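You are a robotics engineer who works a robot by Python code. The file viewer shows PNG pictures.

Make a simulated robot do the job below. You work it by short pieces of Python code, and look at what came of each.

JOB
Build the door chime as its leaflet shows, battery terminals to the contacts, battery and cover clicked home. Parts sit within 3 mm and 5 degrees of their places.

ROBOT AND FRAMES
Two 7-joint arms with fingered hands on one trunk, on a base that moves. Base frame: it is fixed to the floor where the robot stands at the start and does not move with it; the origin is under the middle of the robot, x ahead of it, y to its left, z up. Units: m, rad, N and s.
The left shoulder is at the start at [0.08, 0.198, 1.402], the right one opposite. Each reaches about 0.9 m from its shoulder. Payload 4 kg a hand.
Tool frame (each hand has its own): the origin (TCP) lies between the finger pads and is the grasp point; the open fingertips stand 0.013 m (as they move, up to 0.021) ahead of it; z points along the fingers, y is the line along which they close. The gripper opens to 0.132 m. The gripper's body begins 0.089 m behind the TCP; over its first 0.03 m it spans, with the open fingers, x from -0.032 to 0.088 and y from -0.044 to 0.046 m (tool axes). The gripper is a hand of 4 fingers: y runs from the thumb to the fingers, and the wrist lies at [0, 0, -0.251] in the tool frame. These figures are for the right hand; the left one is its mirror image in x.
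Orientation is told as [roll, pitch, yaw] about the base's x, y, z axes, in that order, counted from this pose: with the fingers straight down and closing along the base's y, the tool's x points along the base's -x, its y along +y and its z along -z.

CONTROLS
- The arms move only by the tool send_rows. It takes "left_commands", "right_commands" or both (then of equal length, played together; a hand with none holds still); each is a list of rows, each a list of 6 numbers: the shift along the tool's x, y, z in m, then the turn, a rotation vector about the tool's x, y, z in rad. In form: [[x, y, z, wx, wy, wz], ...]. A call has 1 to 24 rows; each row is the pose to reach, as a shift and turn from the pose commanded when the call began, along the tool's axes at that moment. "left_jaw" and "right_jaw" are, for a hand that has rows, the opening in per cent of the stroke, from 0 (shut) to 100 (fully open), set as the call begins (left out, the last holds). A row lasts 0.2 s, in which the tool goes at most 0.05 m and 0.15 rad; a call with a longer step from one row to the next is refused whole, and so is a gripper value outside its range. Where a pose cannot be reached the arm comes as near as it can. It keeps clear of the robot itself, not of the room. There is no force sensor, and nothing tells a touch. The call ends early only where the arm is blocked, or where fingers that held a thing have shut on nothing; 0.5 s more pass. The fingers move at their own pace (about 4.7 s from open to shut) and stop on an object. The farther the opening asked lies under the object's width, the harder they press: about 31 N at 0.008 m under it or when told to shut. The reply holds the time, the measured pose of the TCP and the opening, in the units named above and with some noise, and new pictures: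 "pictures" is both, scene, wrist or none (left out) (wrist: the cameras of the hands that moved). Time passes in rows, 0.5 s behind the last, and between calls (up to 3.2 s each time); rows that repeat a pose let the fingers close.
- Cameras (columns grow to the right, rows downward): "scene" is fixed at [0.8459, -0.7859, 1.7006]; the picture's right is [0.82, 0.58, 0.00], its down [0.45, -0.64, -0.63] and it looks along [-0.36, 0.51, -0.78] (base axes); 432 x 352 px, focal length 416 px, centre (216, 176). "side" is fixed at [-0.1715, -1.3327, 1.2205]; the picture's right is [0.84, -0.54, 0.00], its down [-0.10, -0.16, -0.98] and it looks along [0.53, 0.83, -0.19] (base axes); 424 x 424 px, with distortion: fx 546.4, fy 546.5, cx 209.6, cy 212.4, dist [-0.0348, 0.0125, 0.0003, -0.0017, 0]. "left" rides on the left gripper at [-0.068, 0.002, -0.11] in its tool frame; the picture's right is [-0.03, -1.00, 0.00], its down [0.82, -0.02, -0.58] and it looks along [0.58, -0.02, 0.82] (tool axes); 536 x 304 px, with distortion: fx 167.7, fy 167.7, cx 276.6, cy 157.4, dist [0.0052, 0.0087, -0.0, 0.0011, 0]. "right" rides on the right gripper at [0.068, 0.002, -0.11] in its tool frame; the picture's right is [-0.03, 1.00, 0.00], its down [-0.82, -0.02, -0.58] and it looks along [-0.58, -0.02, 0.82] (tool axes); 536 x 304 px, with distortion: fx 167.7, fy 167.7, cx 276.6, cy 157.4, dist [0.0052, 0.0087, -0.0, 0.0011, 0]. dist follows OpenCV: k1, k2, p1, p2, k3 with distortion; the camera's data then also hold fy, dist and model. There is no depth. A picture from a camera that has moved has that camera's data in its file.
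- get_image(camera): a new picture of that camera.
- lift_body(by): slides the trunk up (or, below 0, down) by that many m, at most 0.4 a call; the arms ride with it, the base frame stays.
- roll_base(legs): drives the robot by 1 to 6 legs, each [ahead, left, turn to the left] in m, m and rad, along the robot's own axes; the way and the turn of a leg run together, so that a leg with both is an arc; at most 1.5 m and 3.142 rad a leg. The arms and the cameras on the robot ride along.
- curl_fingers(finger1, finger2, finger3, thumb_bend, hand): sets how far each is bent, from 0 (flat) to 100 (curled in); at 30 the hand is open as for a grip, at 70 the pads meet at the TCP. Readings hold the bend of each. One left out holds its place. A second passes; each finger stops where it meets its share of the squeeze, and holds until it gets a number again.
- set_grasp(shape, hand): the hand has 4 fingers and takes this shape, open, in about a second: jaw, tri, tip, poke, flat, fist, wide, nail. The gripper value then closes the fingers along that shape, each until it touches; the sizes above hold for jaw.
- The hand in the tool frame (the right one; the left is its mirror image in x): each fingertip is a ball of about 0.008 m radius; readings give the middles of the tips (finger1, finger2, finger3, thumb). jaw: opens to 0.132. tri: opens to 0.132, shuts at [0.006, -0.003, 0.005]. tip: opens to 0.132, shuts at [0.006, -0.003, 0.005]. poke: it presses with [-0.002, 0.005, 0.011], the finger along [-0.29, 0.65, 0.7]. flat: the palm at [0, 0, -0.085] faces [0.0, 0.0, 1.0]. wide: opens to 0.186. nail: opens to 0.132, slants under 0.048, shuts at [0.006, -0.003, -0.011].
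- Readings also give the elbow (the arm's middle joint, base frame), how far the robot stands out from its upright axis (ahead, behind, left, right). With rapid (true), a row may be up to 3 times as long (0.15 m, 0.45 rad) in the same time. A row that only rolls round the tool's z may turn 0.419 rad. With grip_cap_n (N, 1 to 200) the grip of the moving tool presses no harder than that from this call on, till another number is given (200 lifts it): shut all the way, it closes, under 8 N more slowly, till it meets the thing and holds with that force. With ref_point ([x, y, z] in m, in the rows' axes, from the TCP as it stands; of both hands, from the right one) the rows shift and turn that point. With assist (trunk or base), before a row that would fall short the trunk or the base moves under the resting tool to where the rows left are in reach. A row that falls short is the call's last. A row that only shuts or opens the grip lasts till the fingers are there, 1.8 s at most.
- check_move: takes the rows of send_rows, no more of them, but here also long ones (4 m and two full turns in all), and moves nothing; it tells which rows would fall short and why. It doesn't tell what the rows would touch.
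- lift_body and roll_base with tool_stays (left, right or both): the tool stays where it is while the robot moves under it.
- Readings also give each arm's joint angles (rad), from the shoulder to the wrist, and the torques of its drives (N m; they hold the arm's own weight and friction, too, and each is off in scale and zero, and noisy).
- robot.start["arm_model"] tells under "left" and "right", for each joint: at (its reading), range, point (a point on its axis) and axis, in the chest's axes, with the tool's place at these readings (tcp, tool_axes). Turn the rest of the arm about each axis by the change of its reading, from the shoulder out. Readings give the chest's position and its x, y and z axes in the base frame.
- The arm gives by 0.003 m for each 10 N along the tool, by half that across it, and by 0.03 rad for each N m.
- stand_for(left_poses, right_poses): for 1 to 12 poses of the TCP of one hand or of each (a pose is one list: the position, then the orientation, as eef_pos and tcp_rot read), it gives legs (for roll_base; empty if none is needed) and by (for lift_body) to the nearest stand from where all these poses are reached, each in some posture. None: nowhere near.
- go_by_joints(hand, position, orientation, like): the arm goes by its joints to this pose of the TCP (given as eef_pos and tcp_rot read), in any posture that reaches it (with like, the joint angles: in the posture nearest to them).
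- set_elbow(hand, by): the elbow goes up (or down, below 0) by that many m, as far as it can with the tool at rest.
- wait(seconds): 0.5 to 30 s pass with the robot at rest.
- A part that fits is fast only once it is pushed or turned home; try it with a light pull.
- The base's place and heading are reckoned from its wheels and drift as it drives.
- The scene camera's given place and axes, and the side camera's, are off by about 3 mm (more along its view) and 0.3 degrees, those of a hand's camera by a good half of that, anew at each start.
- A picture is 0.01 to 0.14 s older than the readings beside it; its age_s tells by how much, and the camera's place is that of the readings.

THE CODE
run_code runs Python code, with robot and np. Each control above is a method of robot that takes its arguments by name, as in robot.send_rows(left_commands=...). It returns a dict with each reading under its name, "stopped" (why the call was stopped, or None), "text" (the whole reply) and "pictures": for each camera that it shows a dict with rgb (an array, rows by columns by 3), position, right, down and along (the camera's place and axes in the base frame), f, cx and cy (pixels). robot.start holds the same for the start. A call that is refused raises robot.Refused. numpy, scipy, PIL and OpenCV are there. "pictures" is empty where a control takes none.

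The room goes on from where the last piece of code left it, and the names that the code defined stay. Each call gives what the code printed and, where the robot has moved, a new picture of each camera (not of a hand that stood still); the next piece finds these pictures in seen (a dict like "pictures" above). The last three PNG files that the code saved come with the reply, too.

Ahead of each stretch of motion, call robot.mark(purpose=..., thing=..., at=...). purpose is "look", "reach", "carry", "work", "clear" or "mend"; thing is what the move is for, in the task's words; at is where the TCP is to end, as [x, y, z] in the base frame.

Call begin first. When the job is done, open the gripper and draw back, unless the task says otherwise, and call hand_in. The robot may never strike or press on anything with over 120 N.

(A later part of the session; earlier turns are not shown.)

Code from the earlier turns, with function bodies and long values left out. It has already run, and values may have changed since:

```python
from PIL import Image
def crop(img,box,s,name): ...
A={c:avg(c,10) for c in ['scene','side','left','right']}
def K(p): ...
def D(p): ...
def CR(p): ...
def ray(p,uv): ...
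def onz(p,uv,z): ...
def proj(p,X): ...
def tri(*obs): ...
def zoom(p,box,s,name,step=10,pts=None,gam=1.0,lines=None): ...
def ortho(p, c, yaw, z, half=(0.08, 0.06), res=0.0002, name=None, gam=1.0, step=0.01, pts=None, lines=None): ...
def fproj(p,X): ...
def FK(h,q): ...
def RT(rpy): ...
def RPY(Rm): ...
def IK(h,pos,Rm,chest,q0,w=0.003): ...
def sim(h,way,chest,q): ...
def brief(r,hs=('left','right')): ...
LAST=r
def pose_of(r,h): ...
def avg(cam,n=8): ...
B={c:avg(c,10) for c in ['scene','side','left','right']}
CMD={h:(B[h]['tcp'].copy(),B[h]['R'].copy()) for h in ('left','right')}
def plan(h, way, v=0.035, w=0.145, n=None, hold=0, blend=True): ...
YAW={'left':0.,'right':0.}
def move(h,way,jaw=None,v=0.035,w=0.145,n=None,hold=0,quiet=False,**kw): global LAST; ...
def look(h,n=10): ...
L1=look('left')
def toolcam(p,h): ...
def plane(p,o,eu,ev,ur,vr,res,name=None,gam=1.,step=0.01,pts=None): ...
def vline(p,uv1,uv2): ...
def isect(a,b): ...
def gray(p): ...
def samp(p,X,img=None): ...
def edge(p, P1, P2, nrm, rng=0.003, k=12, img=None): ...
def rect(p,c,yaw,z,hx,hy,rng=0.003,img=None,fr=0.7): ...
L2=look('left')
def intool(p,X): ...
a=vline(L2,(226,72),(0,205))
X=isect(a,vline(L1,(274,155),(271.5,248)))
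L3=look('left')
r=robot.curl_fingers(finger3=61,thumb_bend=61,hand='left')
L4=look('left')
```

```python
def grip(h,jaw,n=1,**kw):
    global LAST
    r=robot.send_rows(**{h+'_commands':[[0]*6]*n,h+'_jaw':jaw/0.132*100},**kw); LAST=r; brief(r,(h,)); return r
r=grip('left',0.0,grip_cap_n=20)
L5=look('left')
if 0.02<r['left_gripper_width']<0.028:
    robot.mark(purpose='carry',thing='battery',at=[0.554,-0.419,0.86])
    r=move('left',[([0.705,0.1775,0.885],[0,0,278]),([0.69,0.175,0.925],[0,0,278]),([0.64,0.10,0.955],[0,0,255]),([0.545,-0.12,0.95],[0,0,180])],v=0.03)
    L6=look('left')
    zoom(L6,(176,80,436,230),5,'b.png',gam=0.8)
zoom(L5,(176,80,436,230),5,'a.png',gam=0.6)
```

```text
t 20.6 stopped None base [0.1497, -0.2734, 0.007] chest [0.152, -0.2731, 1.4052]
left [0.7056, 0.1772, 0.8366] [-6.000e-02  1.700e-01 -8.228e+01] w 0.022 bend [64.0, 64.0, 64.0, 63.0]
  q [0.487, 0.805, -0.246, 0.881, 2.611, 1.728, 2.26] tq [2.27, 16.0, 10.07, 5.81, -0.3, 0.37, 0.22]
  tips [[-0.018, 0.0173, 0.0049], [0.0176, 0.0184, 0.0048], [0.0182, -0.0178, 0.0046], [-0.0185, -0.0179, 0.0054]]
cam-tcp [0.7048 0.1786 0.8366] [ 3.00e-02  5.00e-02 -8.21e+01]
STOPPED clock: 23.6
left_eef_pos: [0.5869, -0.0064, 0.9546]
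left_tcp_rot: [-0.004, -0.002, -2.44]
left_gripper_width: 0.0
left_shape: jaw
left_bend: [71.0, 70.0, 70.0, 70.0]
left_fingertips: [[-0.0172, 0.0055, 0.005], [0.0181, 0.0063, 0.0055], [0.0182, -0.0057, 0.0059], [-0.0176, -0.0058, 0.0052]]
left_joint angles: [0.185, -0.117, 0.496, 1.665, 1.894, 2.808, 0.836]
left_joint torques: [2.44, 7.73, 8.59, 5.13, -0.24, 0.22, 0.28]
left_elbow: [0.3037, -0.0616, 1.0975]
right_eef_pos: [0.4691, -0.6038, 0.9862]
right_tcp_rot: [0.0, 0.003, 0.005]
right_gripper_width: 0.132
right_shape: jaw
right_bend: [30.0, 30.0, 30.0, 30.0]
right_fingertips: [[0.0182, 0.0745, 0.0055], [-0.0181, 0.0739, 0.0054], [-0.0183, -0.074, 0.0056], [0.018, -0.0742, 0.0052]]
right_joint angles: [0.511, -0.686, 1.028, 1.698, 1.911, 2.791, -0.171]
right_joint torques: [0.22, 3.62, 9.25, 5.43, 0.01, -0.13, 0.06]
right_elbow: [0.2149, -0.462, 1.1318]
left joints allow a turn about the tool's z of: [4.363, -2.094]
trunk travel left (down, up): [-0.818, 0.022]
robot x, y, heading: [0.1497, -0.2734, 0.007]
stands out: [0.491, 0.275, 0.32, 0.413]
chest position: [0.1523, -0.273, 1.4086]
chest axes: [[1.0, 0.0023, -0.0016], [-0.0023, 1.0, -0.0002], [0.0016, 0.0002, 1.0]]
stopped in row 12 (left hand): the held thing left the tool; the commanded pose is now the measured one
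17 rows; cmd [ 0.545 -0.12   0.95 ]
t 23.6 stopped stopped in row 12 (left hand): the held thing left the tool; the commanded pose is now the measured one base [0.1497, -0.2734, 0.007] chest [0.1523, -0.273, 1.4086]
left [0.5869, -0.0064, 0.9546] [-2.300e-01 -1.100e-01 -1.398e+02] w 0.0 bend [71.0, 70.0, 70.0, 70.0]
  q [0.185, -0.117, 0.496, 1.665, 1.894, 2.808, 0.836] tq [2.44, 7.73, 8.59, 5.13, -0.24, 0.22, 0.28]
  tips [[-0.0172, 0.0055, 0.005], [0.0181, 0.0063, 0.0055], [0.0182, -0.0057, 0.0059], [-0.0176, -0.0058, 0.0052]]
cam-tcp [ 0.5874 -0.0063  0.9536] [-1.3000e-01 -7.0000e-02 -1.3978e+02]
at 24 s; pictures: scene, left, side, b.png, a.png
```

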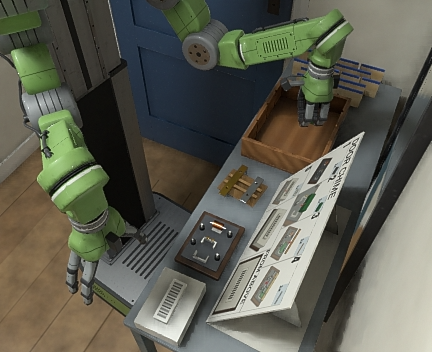

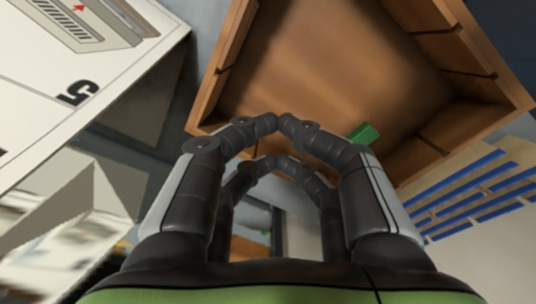

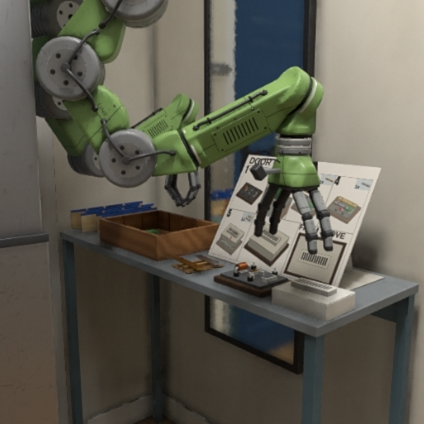

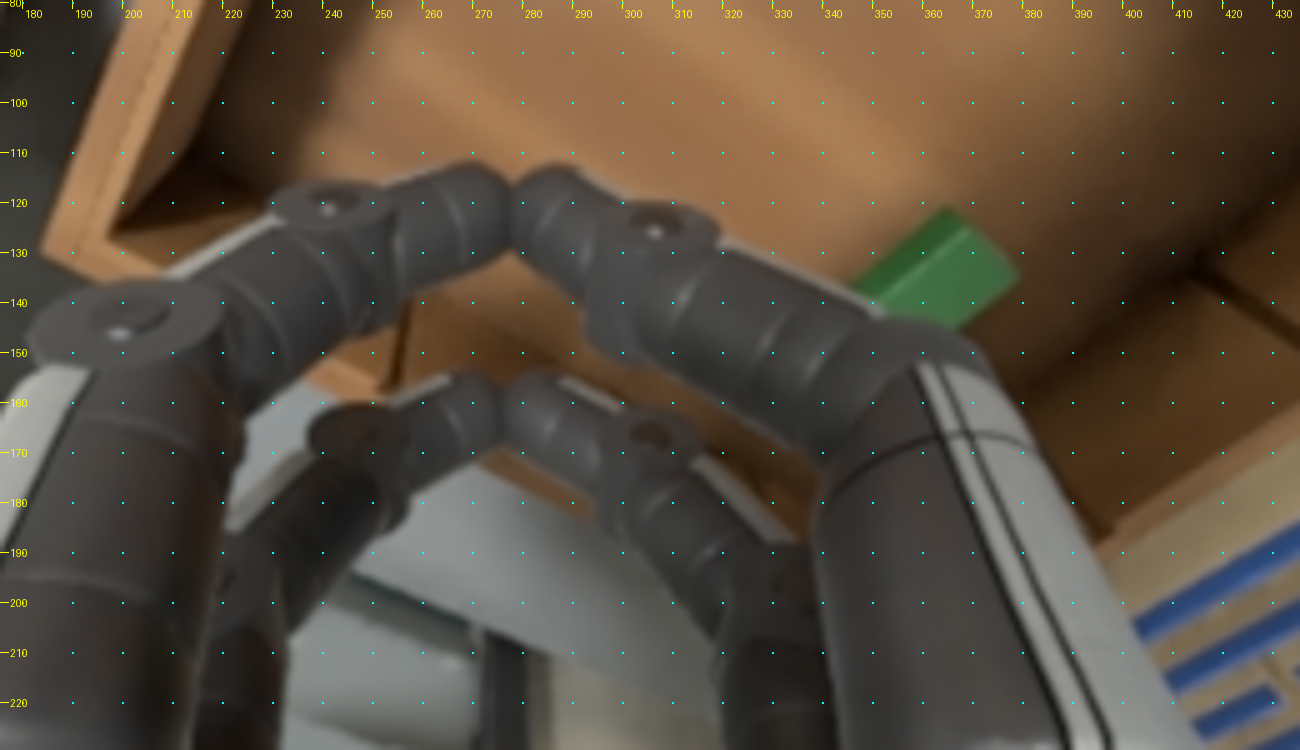

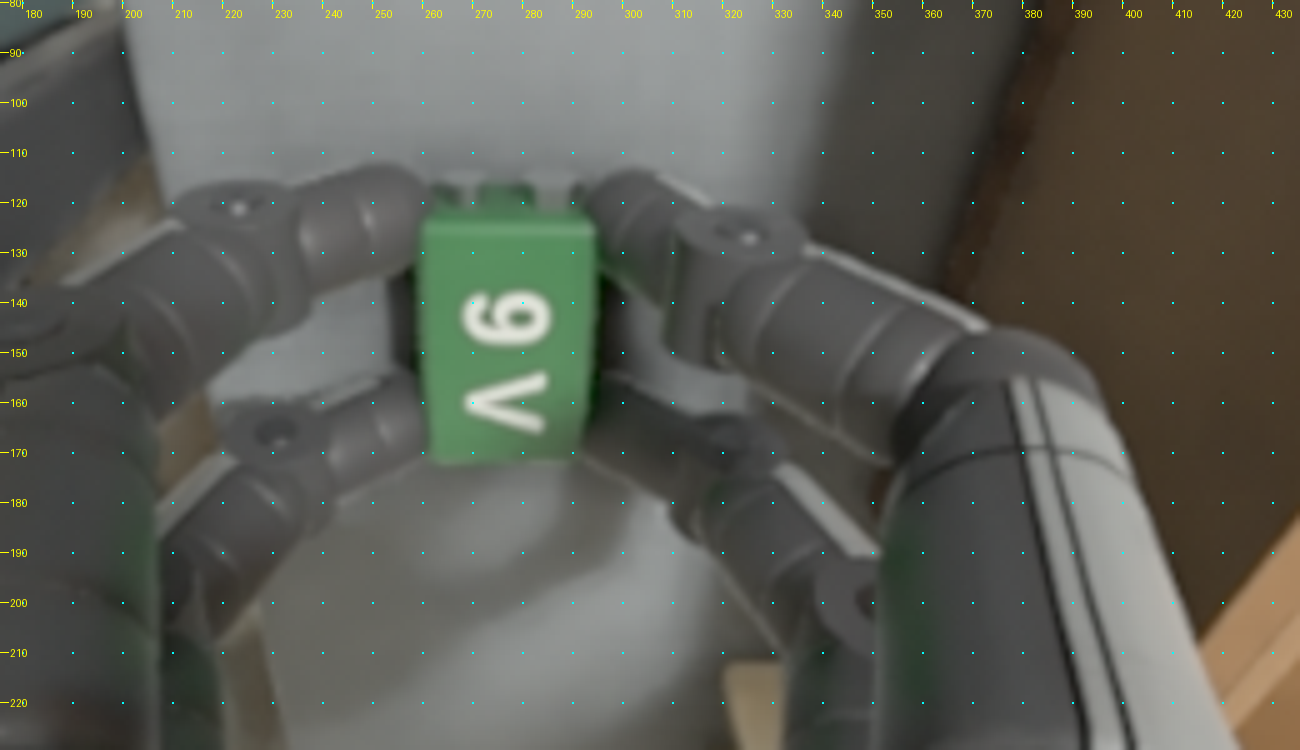

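```python
print(onz(L6,(368,125),0.845),onz(L6,(379,134),0.845),onz(L6,(365,120.5),0.828))
Sd2=avg('side',6); S2=avg('scene',6)
zoom(Sd2,(130,215,190,250),18,'a.png',gam=0.6)
zoom(S2,(270,70,360,150),11,'b.png',gam=0.6)
zoom(L6,(330,105,400,165),14,'c.png',gam=0.7)
for z in (0.834,0.837,0.840):
    c2,y2=rect(L5,[0.7048,0.1786],np.radians(8),z,0.0127,0.0217,0.0025); print(intool(L5,c2))
print(tri((L3,(306.5,120.3)),(L2,(291.7,90)),(L1,(277,114))))
print(tri((L3,(297.3,168.7)),(L2,(287,126.3)),(L1,(306.7,113.5))))
print(tri((L3,(326,170.5)),(L2,(307.6,127.4)),(L1,(308,95.3))))
```

```text
[0.5254175  0.11001872 0.845     ] [0.52248385 0.13453597 0.845     ] [0.52358539 0.11278799 0.828     ]
centre [0.7051 0.177  0.834 ] yaw [ 8.02 10.37] size 0.0266 0.0437 rms [np.float64(0.4), np.float64(0.18), np.float64(0.83), np.float64(0.22)]
[-1.6  0.   2.6]
centre [0.7047 0.18   0.837 ] yaw [8.63 9.94] size 0.0259 0.0433 rms [np.float64(0.38), np.float64(0.2), np.float64(1.56), np.float64(1.33)]
[ 1.5  0.  -0.4]
centre [0.7048 0.1795 0.84  ] yaw [9.46 9.13] size 0.0252 0.0426 rms [np.float64(0.35), np.float64(0.23), np.float64(0.22), np.float64(0.06)]
[ 0.9  0.1 -3.4]
(array([0.6897, 0.1526, 0.8392]), [0.0009, 0.0014, 0.0009])
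(array([0.6861, 0.1962, 0.8387]), [0.0013, 0.0017, 0.0004])
(array([0.6606, 0.1942, 0.8377]), [0.0001, 0.0008, 0.0008])
at 24 s; pictures: a.png, b.png, c.png
```

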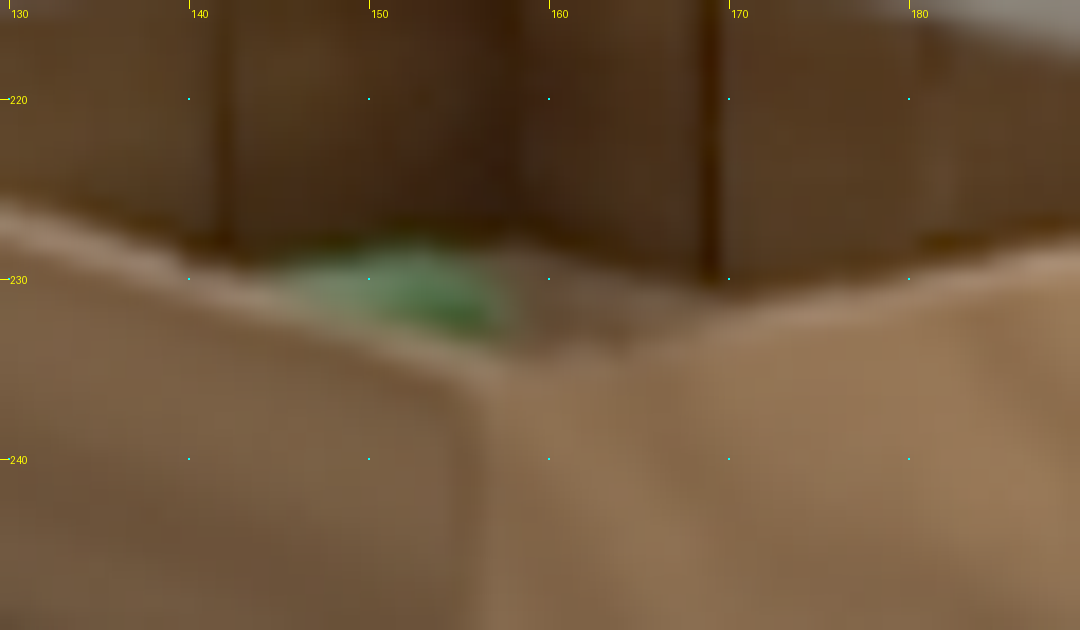

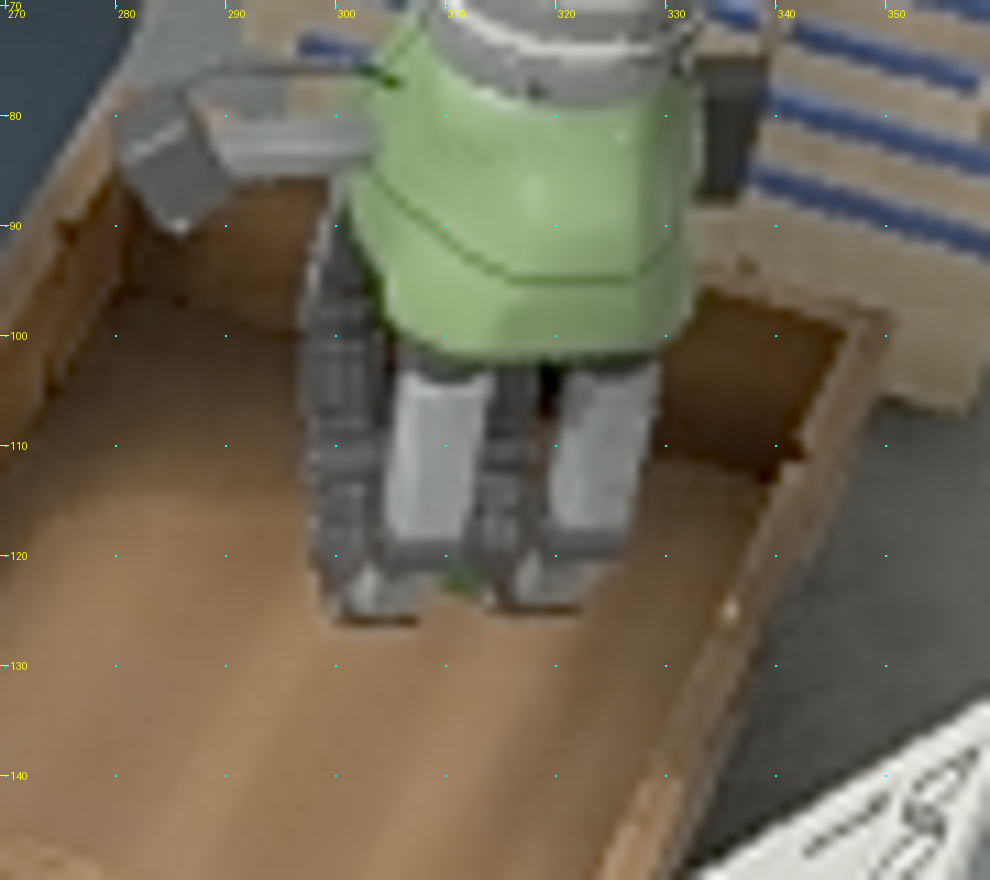

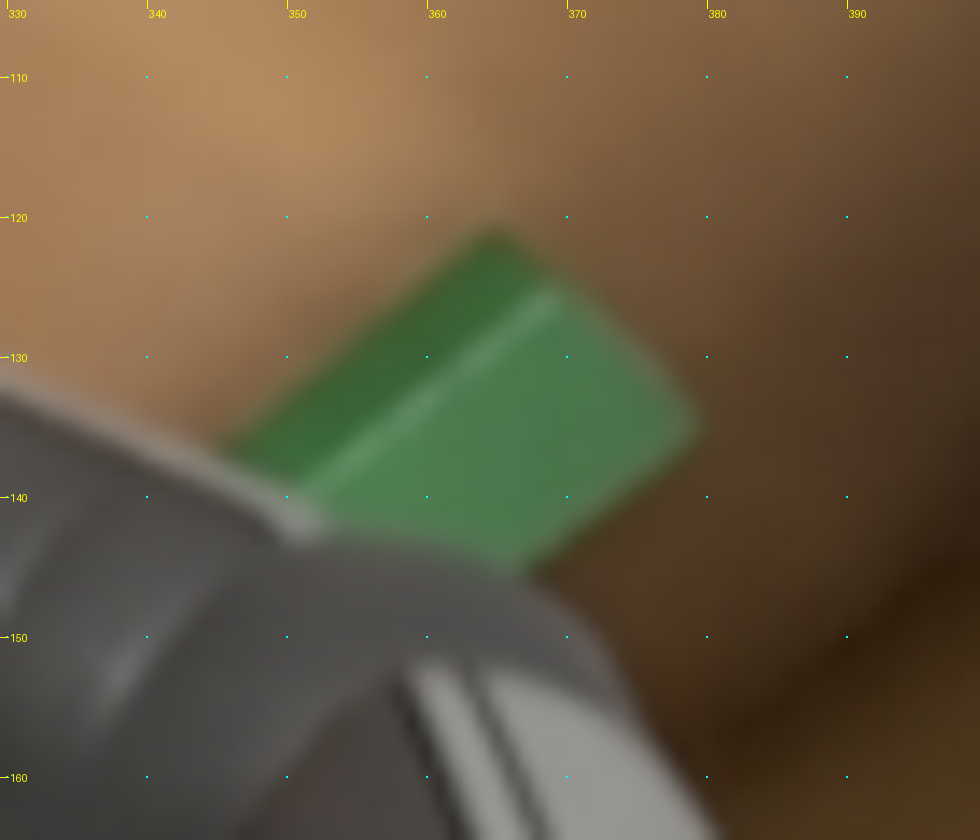

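```python
YAW['left']=np.radians(220); CMD['left']=(L6['tcp'].copy(),L6['R'].copy())
robot.mark(purpose='mend',thing='battery',at=[0.515,0.12,0.842])
r=move('left',[([0.535,0.09,0.93],[0,0,194]),([0.515,0.119,0.895],[0,0,187])],jaw=0.037,v=0.03)
L7=look('left')
zoom(L7,(176,60,436,210),5,'a.png',gam=0.7)
ortho(L7,[0.545,0.125],np.radians(0),0.845,half=(0.06,0.06),res=0.00015,name='b.png',gam=0.7)
```

```text
7 rows; cmd [0.515 0.119 0.895]
t 25.5 stopped None base [0.1497, -0.2735, 0.007] chest [0.1507, -0.2742, 1.4128]
left [0.5135, 0.1174, 0.8967] [ 1.7000e-01 -1.7000e-01 -1.7326e+02] w 0.0375 bend [58.0, 59.0, 59.0, 58.0]
  q [0.593, -0.209, 0.461, 1.611, 2.246, 2.379, 0.197] tq [1.8, 6.98, 8.76, 5.19, -0.34, 0.35, 0.23]
  tips [[-0.0175, 0.027, 0.0053], [0.018, 0.0265, 0.0057], [0.0187, -0.0265, 0.005], [-0.018, -0.0261, 0.0045]]
cam-tcp [0.5122 0.1188 0.8941] [ 1.0000e-02 -1.8000e-01 -1.7329e+02]
at 25 s; pictures: scene, left, side, a.png, b.png
```

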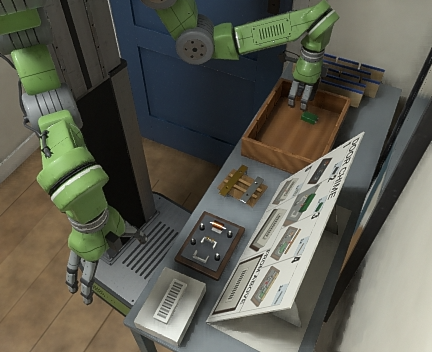

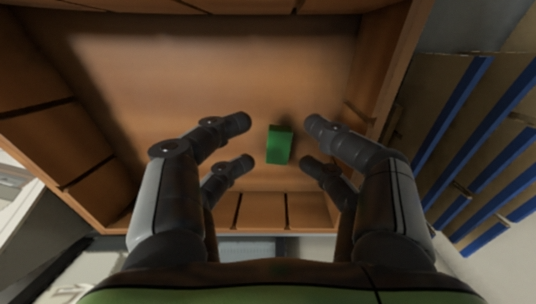

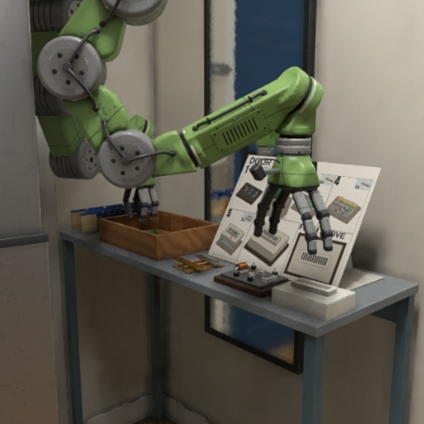

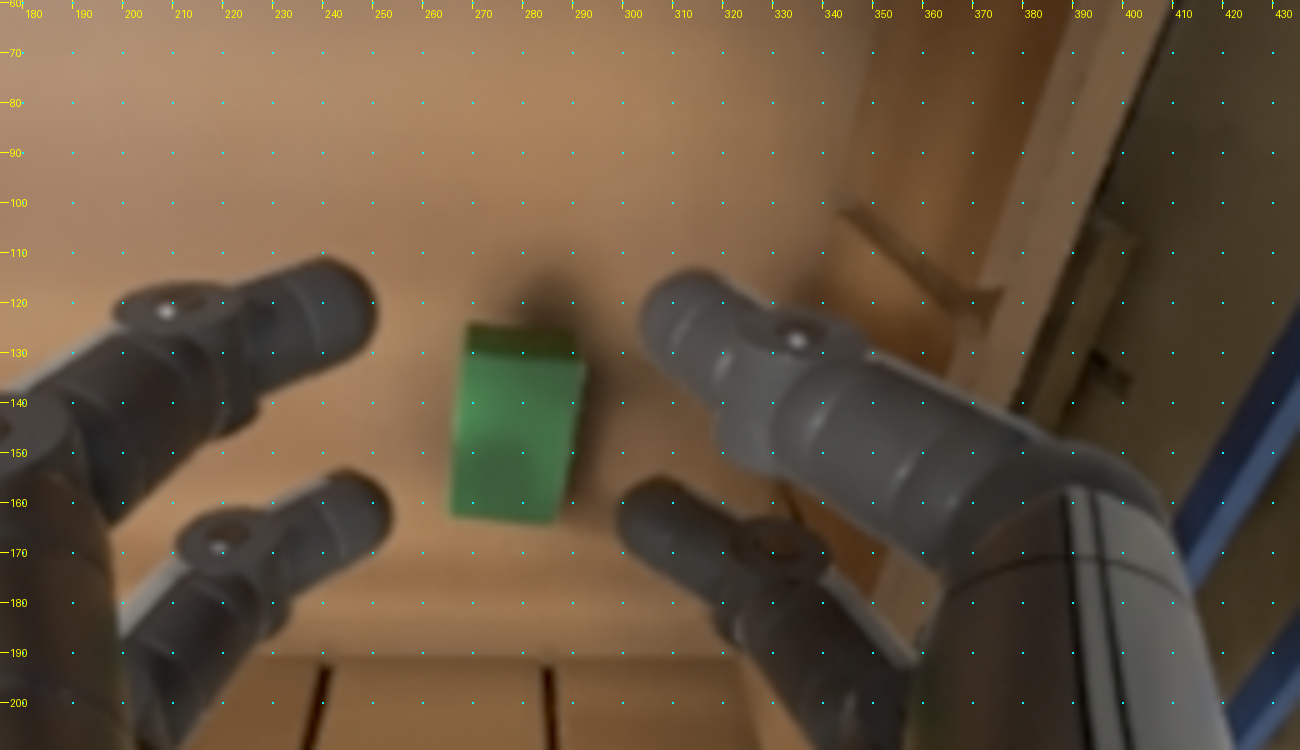

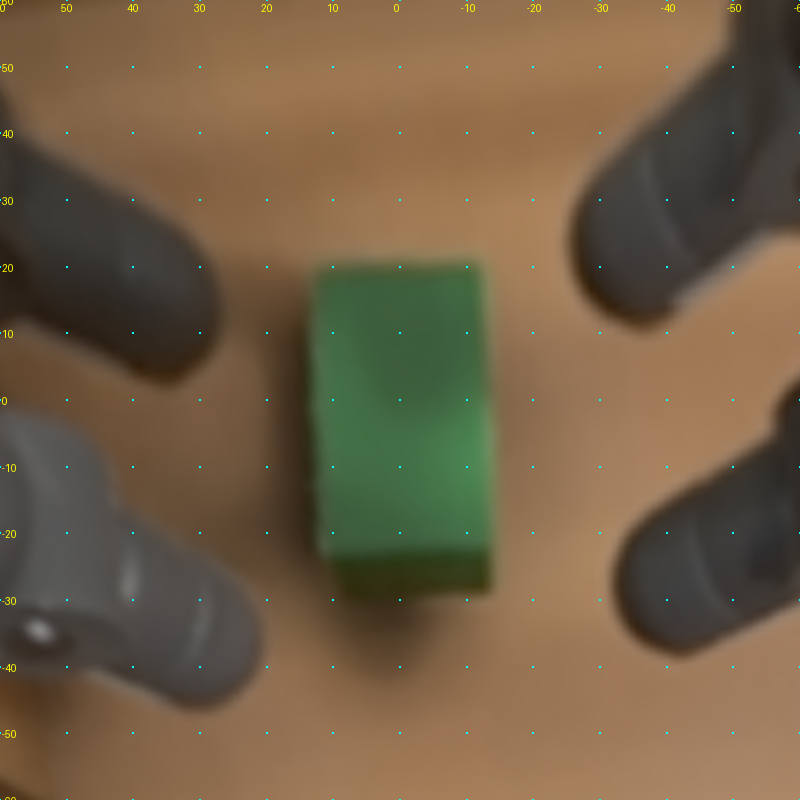

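```python
print('top rear -y',tri((L7,(268.3,129.4)),(L6,(369.6,124.4))))
print('top rear +y',tri((L7,(292.7,131.9)),(L6,(379.8,134.6))))
print('bot rear -y',tri((L7,(269,123.8)),(L6,(365,120.4))))
for z in (0.842,0.845): c7,y7=rect(L7,[0.544,0.1248],np.radians(1.7),z,0.0127,0.0217,0.0025)
S3=avg('scene',6); zoom(S3,(295,105,325,130),30,'a.png',step=5,gam=0.7)
for uv in [(390,60),(376,105),(350,175)]: print('left wall inner top',onz(L7,uv,0.89).round(4))
print('right wall',onz(B['left'],(302,166),0.89).round(4),onz(B['left'],(299,5),0.89).round(4),'near wall inner',onz(B['left'],(200,176),0.89).round(4))
print('floor slot',tri((L7,(343.5,101)),(L6,(415,131.5))))
ch=np.array([0.152,-0.273,1.405])
for t in (0,30,60,73):
    Rm=RT(np.radians([0,-t,98.7])); pin=np.array([0.527,0.15,0.865]); tcp=pin-Rm@np.array([0.018,0,0.005])
    q,e=IK('left',tcp,Rm,ch,LAST['left_joint angles']); print(t,Rm[:,2].round(2),tcp.round(3),q.round(2),round(e,4),(FK('left',q)[2][3:]+ch).round(3).tolist())
zoom(avg('side',4),(80,90,220,260),6,'b.png',gam=0.7,step=20)
zoom(S3,(260,0,370,130),8,'c.png',gam=0.7,step=20)
```

```text
top rear -y (array([0.5231, 0.1115, 0.8437]), [0.0004, 0.0004])
top rear +y (array([0.522 , 0.1372, 0.8438]), [0.0002, 0.0002])
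bot rear -y (array([0.5233, 0.1117, 0.8289]), [0.0004, 0.0004])
centre [0.5443 0.1241 0.842 ] yaw [ 1.78 -3.1 ] size 0.0254 0.0428 rms [np.float64(1.37), np.float64(0.77), np.float64(0.27), np.float64(0.38)]
centre [0.5441 0.1241 0.845 ] yaw [ 2.38 -2.22] size 0.0261 0.0421 rms [np.float64(1.19), np.float64(0.45), np.float64(0.3), np.float64(0.39)]
left wall inner top [0.4461 0.1762 0.89  ]
left wall inner top [0.472 0.181 0.89 ]
left wall inner top [0.5345 0.1882 0.89  ]
right wall [ 0.4591 -0.0959  0.89  ] [ 0.645 -0.071  0.89 ] near wall inner [0.4335 0.0684 0.89  ]
floor slot (array([0.4849, 0.1816, 0.8336]), [0.0012, 0.0012])
0 [ 0.  0. -1.] [0.524 0.168 0.87 ] [ 0.69 -0.17  0.6   1.32  2.38  2.18 -1.3 ] 0.0 [[0.288, -0.027, 1.102], [0.367, 0.038, 1.084], [0.524, 0.168, 1.121], [0.524, 0.168, 1.051]]
30 [-0.08  0.49 -0.87] [0.525 0.163 0.878] [ 0.35 -0.24  0.44  1.53  1.98  1.97 -0.89] 0.0 [[0.255, -0.065, 1.084], [0.351, -0.031, 1.064], [0.544, 0.039, 1.096], [0.539, 0.073, 1.035]]
60 [-0.13  0.86 -0.5 ] [0.526 0.155 0.883] [ 0.04 -0.31  0.62  1.08  1.48  1.92 -0.42] 0.0 [[0.265, -0.073, 1.096], [0.355, -0.069, 1.044], [0.559, -0.06, 1.009], [0.55, -0.001, 0.974]]
73 [-0.14  0.95 -0.29] [0.527 0.15  0.884] [-0.04 -0.2   0.57  0.84  1.25  2.01 -0.27] 0.0 [[0.29, -0.077, 1.097], [0.369, -0.08, 1.029], [0.563, -0.087, 0.957], [0.553, -0.021, 0.937]]
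at 25 s; pictures: a.png, b.png, c.png
```

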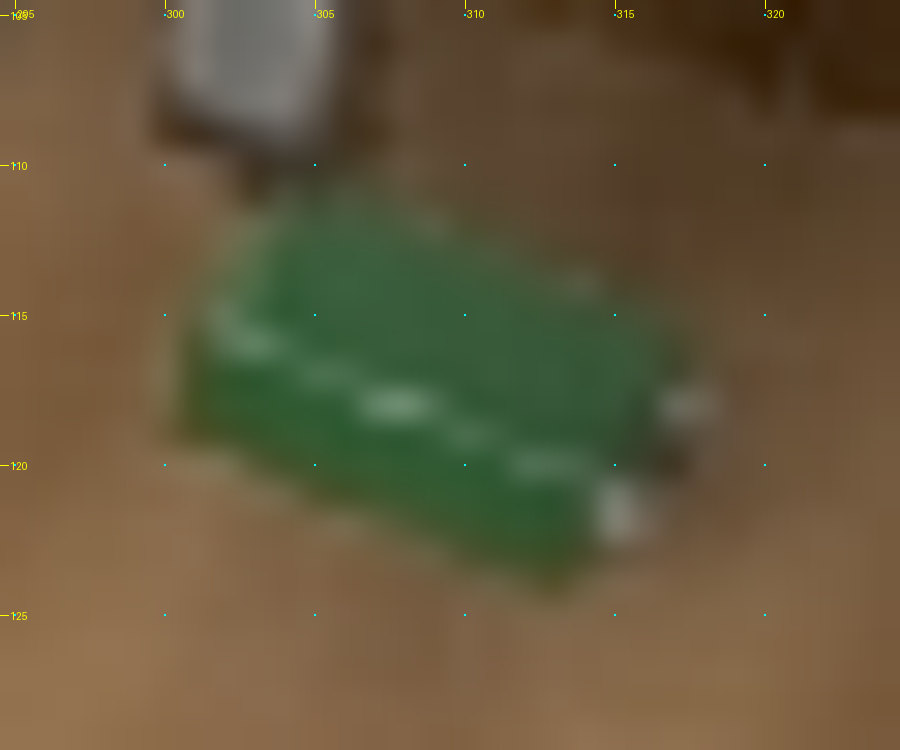

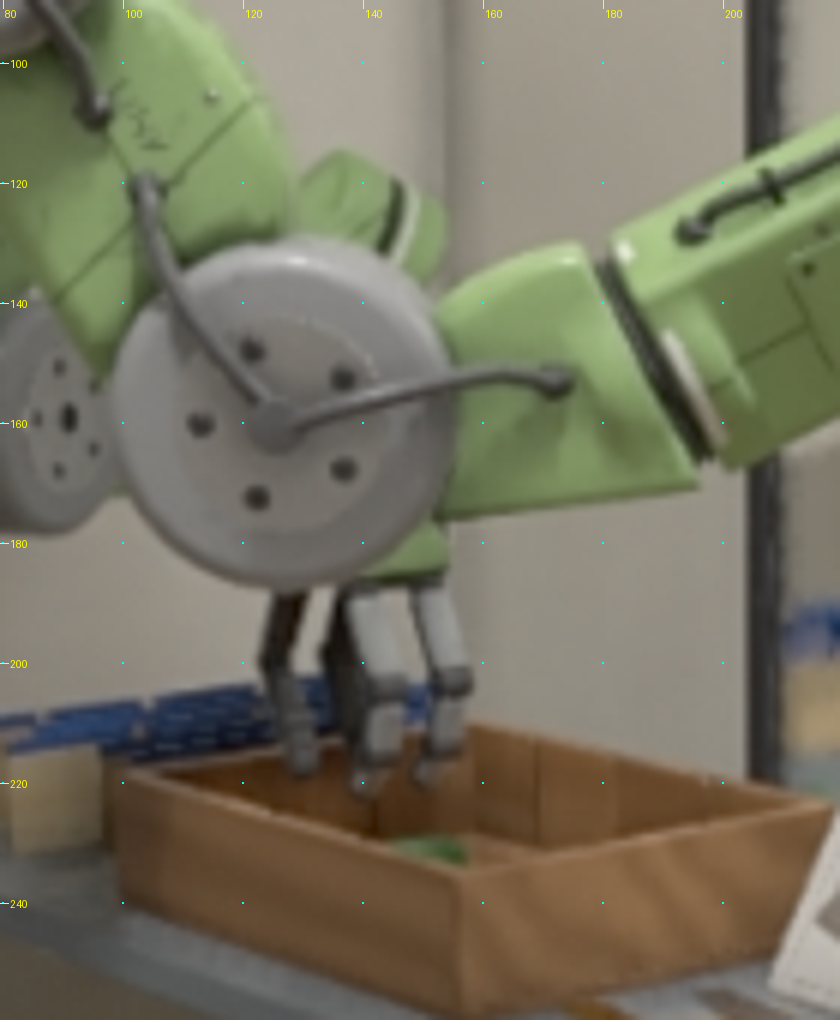

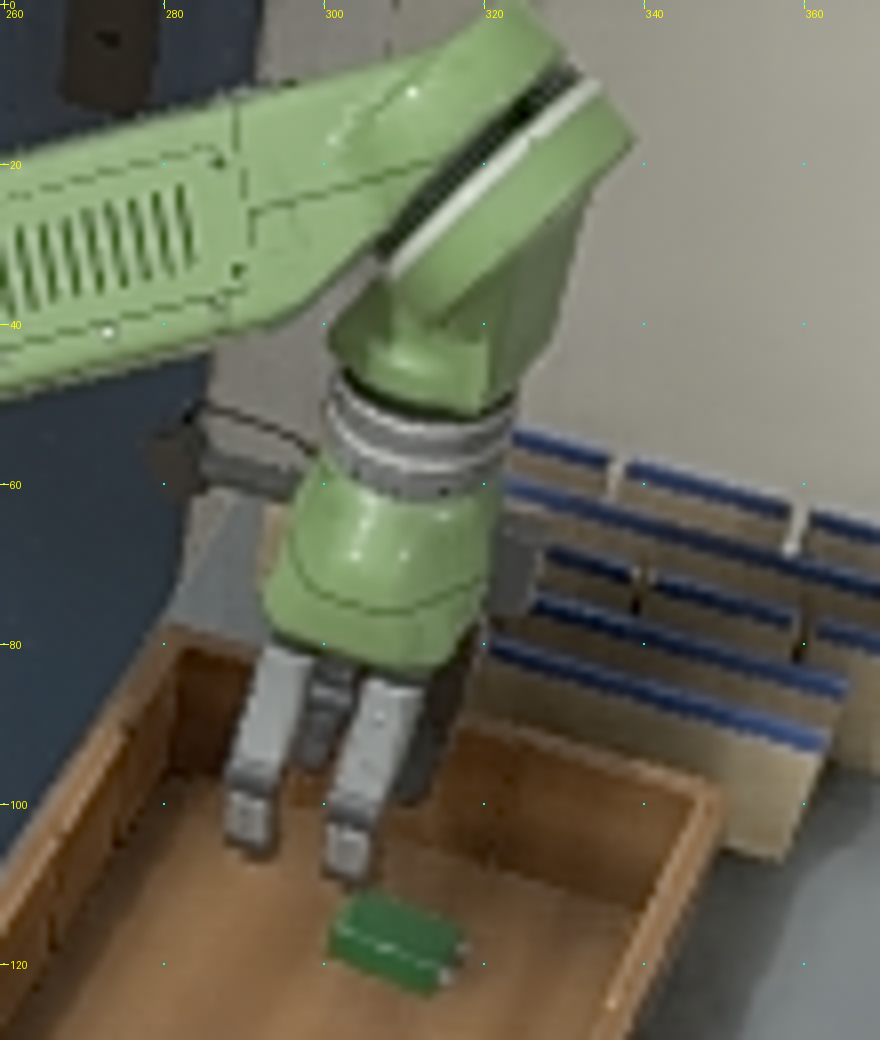

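```python
robot.mark(purpose='mend',thing='battery',at=[0.515,0.124,0.8425])
r=move('left',[([0.5155,0.1232,0.865],[0,0,182.5]),([0.5155,0.1235,0.8425],[0,0,182.3])],v=0.014,grip_cap_n=10)
L8=look('left')
for z in (0.841,0.844): c8,y8=rect(L8,[0.544,0.1245],np.radians(2),z,0.0127,0.0215,0.003); print(intool(L8,c8))
zoom(L8,(176,90,386,230),6,'a.png',gam=0.7)
```

```text
5 rows; cmd [0.5155 0.1235 0.8425]
t 26.8 stopped None base [0.1497, -0.2735, 0.007] chest [0.1512, -0.2746, 1.4114]
left [0.515, 0.1215, 0.8452] [  -0.4    -0.34 -177.73] w 0.0374 bend [59.0, 59.0, 59.0, 59.0]
  q [0.6, -0.148, 0.33, 1.536, 2.402, 2.128, 0.274] tq [2.43, 5.92, 7.76, 4.96, -0.34, 0.16, 0.25]
  tips [[-0.0175, 0.027, 0.0053], [0.018, 0.0265, 0.0057], [0.0187, -0.0265, 0.005], [-0.018, -0.0261, 0.0045]]
cam-tcp [0.5137 0.1223 0.8435] [  -0.33   -0.27 -177.76]
centre [0.5427 0.1234 0.841 ] yaw [ 2.41 -2.34] size 0.0272 0.0422 rms [np.float64(2.28), np.float64(1.08), np.float64(1.14), np.float64(1.42)]
[29.  -0.   2.4]
centre [0.5444 0.1236 0.844 ] yaw [9.54 1.56] size 0.0261 0.0425 rms [np.float64(1.8), np.float64(1.58), np.float64(1.22), np.float64(0.95)]
[30.7 -0.1 -0.6]
at 27 s; pictures: scene, left, side, a.png
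```

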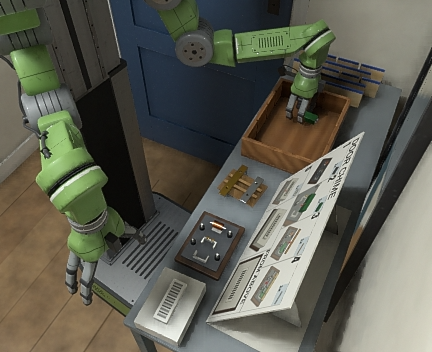

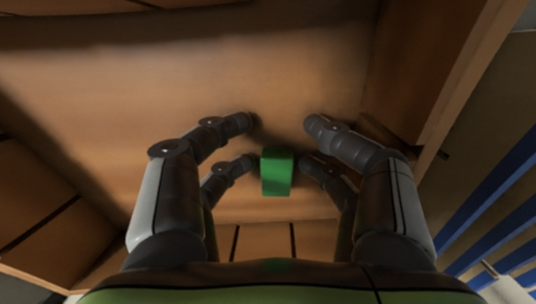

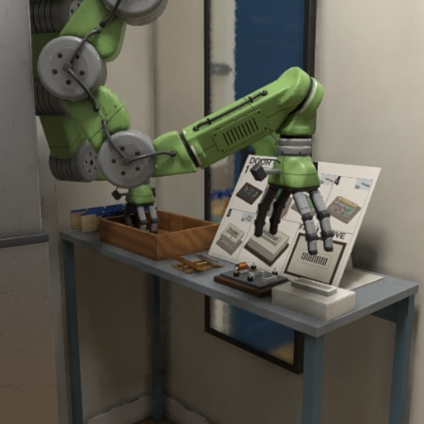

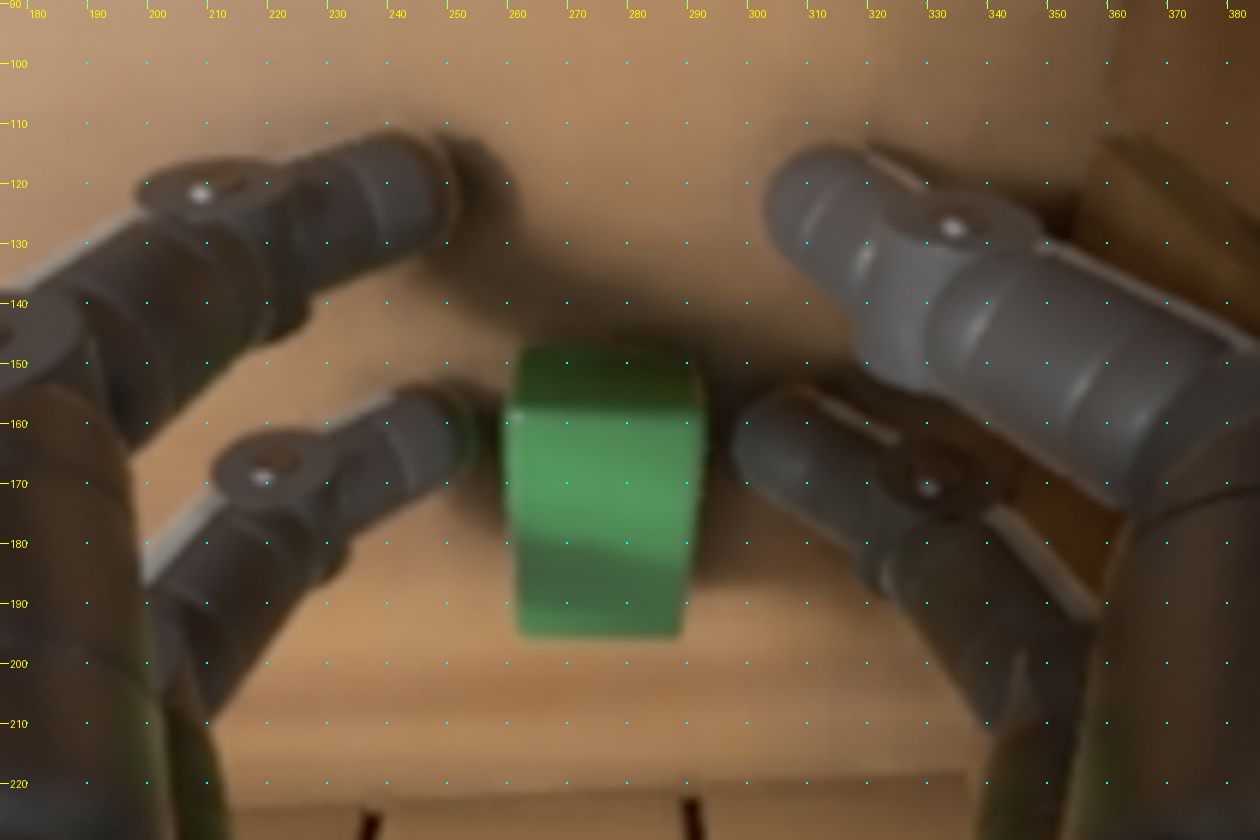

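```python
robot.mark(purpose='mend',thing='battery',at=[0.5155,0.1235,0.858])
r=move('left',[([0.5155,0.1235,0.8405],[0,0,182.3])],quiet=True)
r=robot.curl_fingers(finger2=70,finger3=70,hand='left'); brief(r,('left',))
L9=look('left')
r=move('left',[([0.5185,0.1235,0.858],[0,0,182.3])],v=0.008)
L10=look('left')
def side_by(ps,box,s,name,gam=0.7):
    ims=[]
    for p in ps: zoom(p,box,s,'/tmp/t.jpg',gam=gam); ims.append(Image.open('/tmp/t.jpg').copy())
    W=Image.new('RGB',(sum(i.width for i in ims),ims[0].height))
    for k,i in enumerate(ims): W.paste(i,(k*i.width,0))
    W.save(name)
side_by([L9,L10],(236,125,316,215),8,'a.png')
```

```text
t 28.3 stopped None base [0.1497, -0.2734, 0.007] chest [0.1492, -0.2744, 1.413]
left [0.5155, 0.122, 0.8456] [  -0.23    0.34 -177.73] w 0.0381 bend [59.0, 59.0, 59.0, 59.0]
  q [0.602, -0.15, 0.328, 1.539, 2.41, 2.121, 0.278] tq [1.93, 4.36, 5.86, 3.35, -0.5, -0.08, 0.28]
  tips [[-0.0184, 0.0261, 0.0047], [0.0179, 0.0255, 0.006], [0.0182, -0.0252, 0.0065], [-0.0177, -0.0274, 0.0058]]
cam-tcp [0.5145 0.1234 0.8448] [  -0.27    0.2  -177.63]
4 rows; cmd [0.5185 0.1235 0.858 ]
t 29.5 stopped None base [0.1497, -0.2734, 0.007] chest [0.1512, -0.274, 1.4128]
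left [0.5181, 0.1239, 0.8578] [-1.1000e-01 -2.3000e-01 -1.7762e+02] w 0.0383 bend [59.0, 60.0, 59.0, 59.0]
  q [0.599, -0.154, 0.363, 1.548, 2.365, 2.194, 0.237] tq [1.81, 7.41, 8.51, 5.08, -0.39, 0.33, 0.23]
  tips [[-0.0184, 0.0261, 0.0047], [0.0179, 0.0255, 0.006], [0.0179, -0.0261, 0.0072], [-0.0177, -0.0274, 0.0058]]
cam-tcp [0.5165 0.1225 0.8587] [  -0.18   -0.2  -177.71]
at 30 s; pictures: scene, left, side, a.png
```

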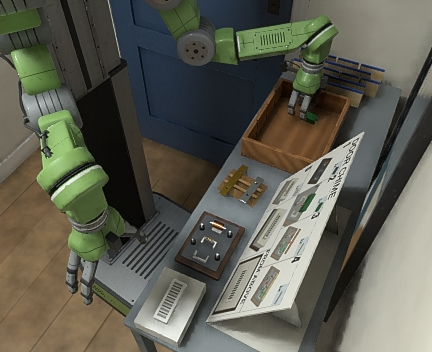

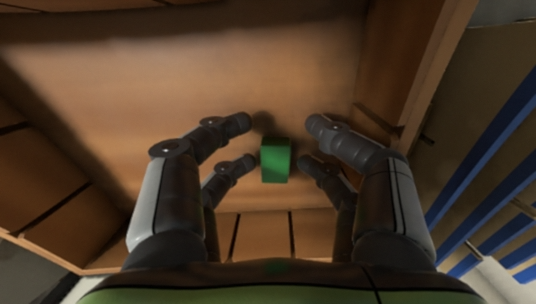

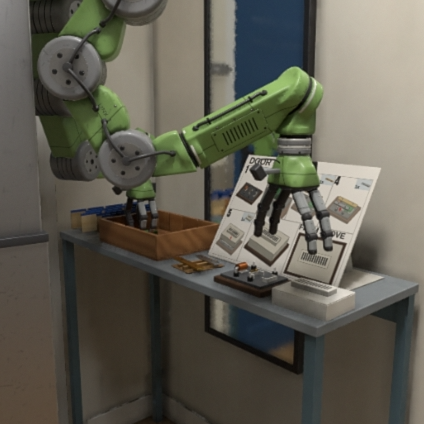

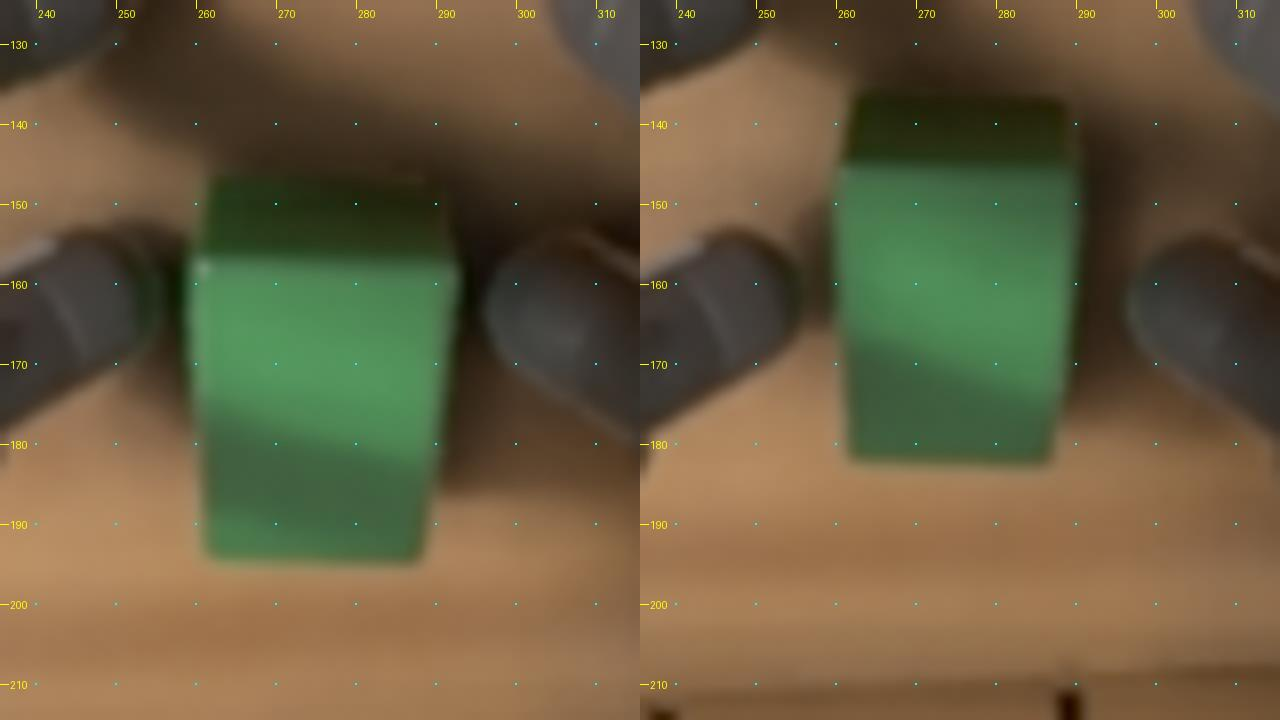

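```python
def ballring(cam,c,r=0.008,n=40):
    v=np.array(c)-cam['position']; d=np.linalg.norm(v); v=v/d; a=np.cross(v,[0,1,0]);a/=np.linalg.norm(a);b=np.cross(v,a)
    t=np.linspace(0,2*np.pi,n); return np.array(c)-v*r*r/d+r*np.sqrt(1-(r/d)**2)*(np.outer(np.cos(t),a)+np.outer(np.sin(t),b))
def tipsheet(items,h,name):
    W=Image.new('RGB',(4*360,len(items)*360))
    for i,(p,y) in enumerate(items):
        T=toolcam(p,h)
        for k,c in enumerate([(-0.018,y,0.005),(0.018,y,0.005),(0.018,-y,0.005),(-0.018,-y,0.005)]):
            u,v=fproj(T,np.array(c))[0].round().astype(int)
            zoom(T,(u-18,v-18,u+18,v+18),10,'/tmp/t.bmp',gam=0.5,lines=[ballring(T,c)]); W.paste(Image.open('/tmp/t.bmp'),(k*360,i*360))
    W.save(name)
tipsheet([(A['left'],0.074),(L1,0.0276),(L7,0.0265)],'left','a.png')
```

```text
at 30 s; pictures: a.png
```

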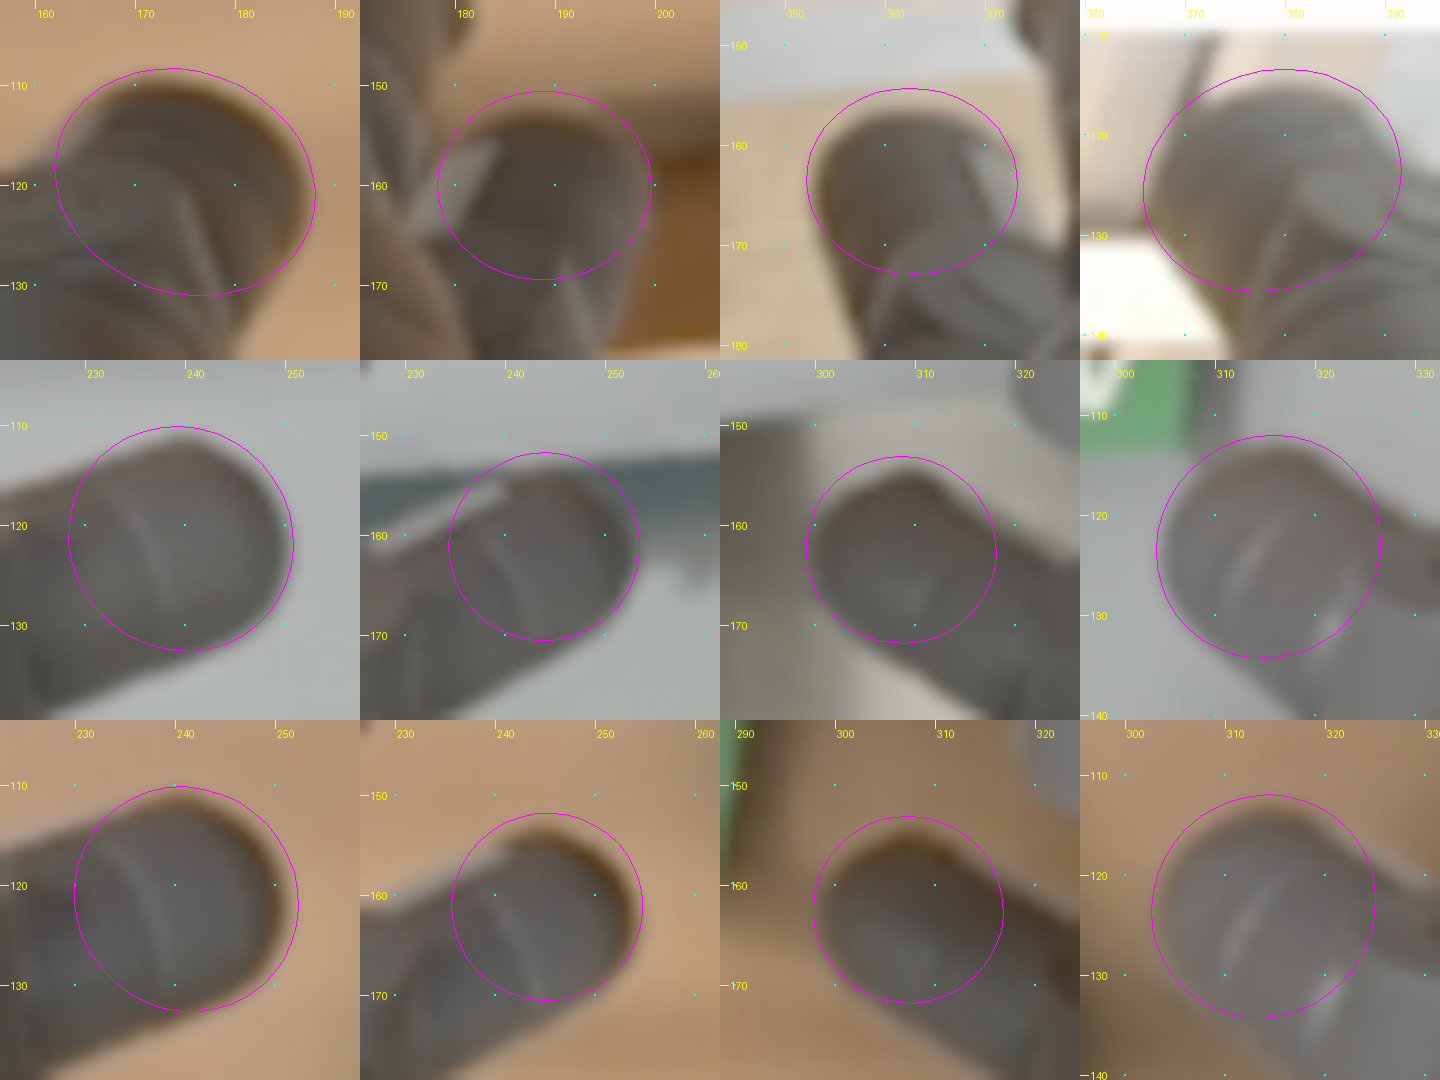

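```python
robot.mark(purpose='mend',thing='battery',at=[0.5135,0.1235,0.8442])
r=move('left',[([0.5135,0.1235,0.8442],[0,0,182.3])],v=0.008,jaw=0.034)
L11=look('left')
r=grip('left',0.018,grip_cap_n=12)
L12=look('left')
side_by([L11,L12],(236,125,316,215),8,'a.png')
```

```text
3 rows; cmd [0.5135 0.1235 0.8442]
t 31.2 stopped None base [0.1497, -0.2735, 0.007] chest [0.1512, -0.2745, 1.4128]
left [0.5119, 0.1221, 0.8456] [  -0.23   -0.34 -177.5 ] w 0.0331 bend [60.0, 60.0, 60.0, 60.0]
  q [0.606, -0.157, 0.335, 1.543, 2.398, 2.136, 0.265] tq [2.28, 7.63, 8.21, 5.42, -0.59, -0.32, 0.19]
  tips [[-0.0181, 0.0256, 0.0056], [0.0179, 0.0255, 0.006], [0.0178, -0.0249, 0.0056], [-0.0179, -0.0232, 0.0047]]
cam-tcp [0.5112 0.1227 0.8453] [-1.6000e-01 -2.8000e-01 -1.7771e+02]
t 32.7 stopped None base [0.1497, -0.2734, 0.007] chest [0.1512, -0.2739, 1.4128]
left [0.5122, 0.1225, 0.8451] [-1.1000e-01 -2.3000e-01 -1.7762e+02] w 0.0205 bend [68.0, 63.0, 62.0, 64.0]
  q [0.606, -0.155, 0.335, 1.541, 2.402, 2.136, 0.265] tq [2.13, 6.61, 8.13, 5.44, -0.38, 0.38, 0.2]
  tips [[-0.018, 0.0125, 0.0032], [0.0185, 0.0197, 0.0057], [0.0181, -0.0204, 0.0058], [-0.0178, -0.0152, 0.0041]]
cam-tcp [0.5118 0.1238 0.8446] [-3.0000e-02 -1.6000e-01 -1.7767e+02]
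at 33 s; pictures: scene, left, side, a.png
```

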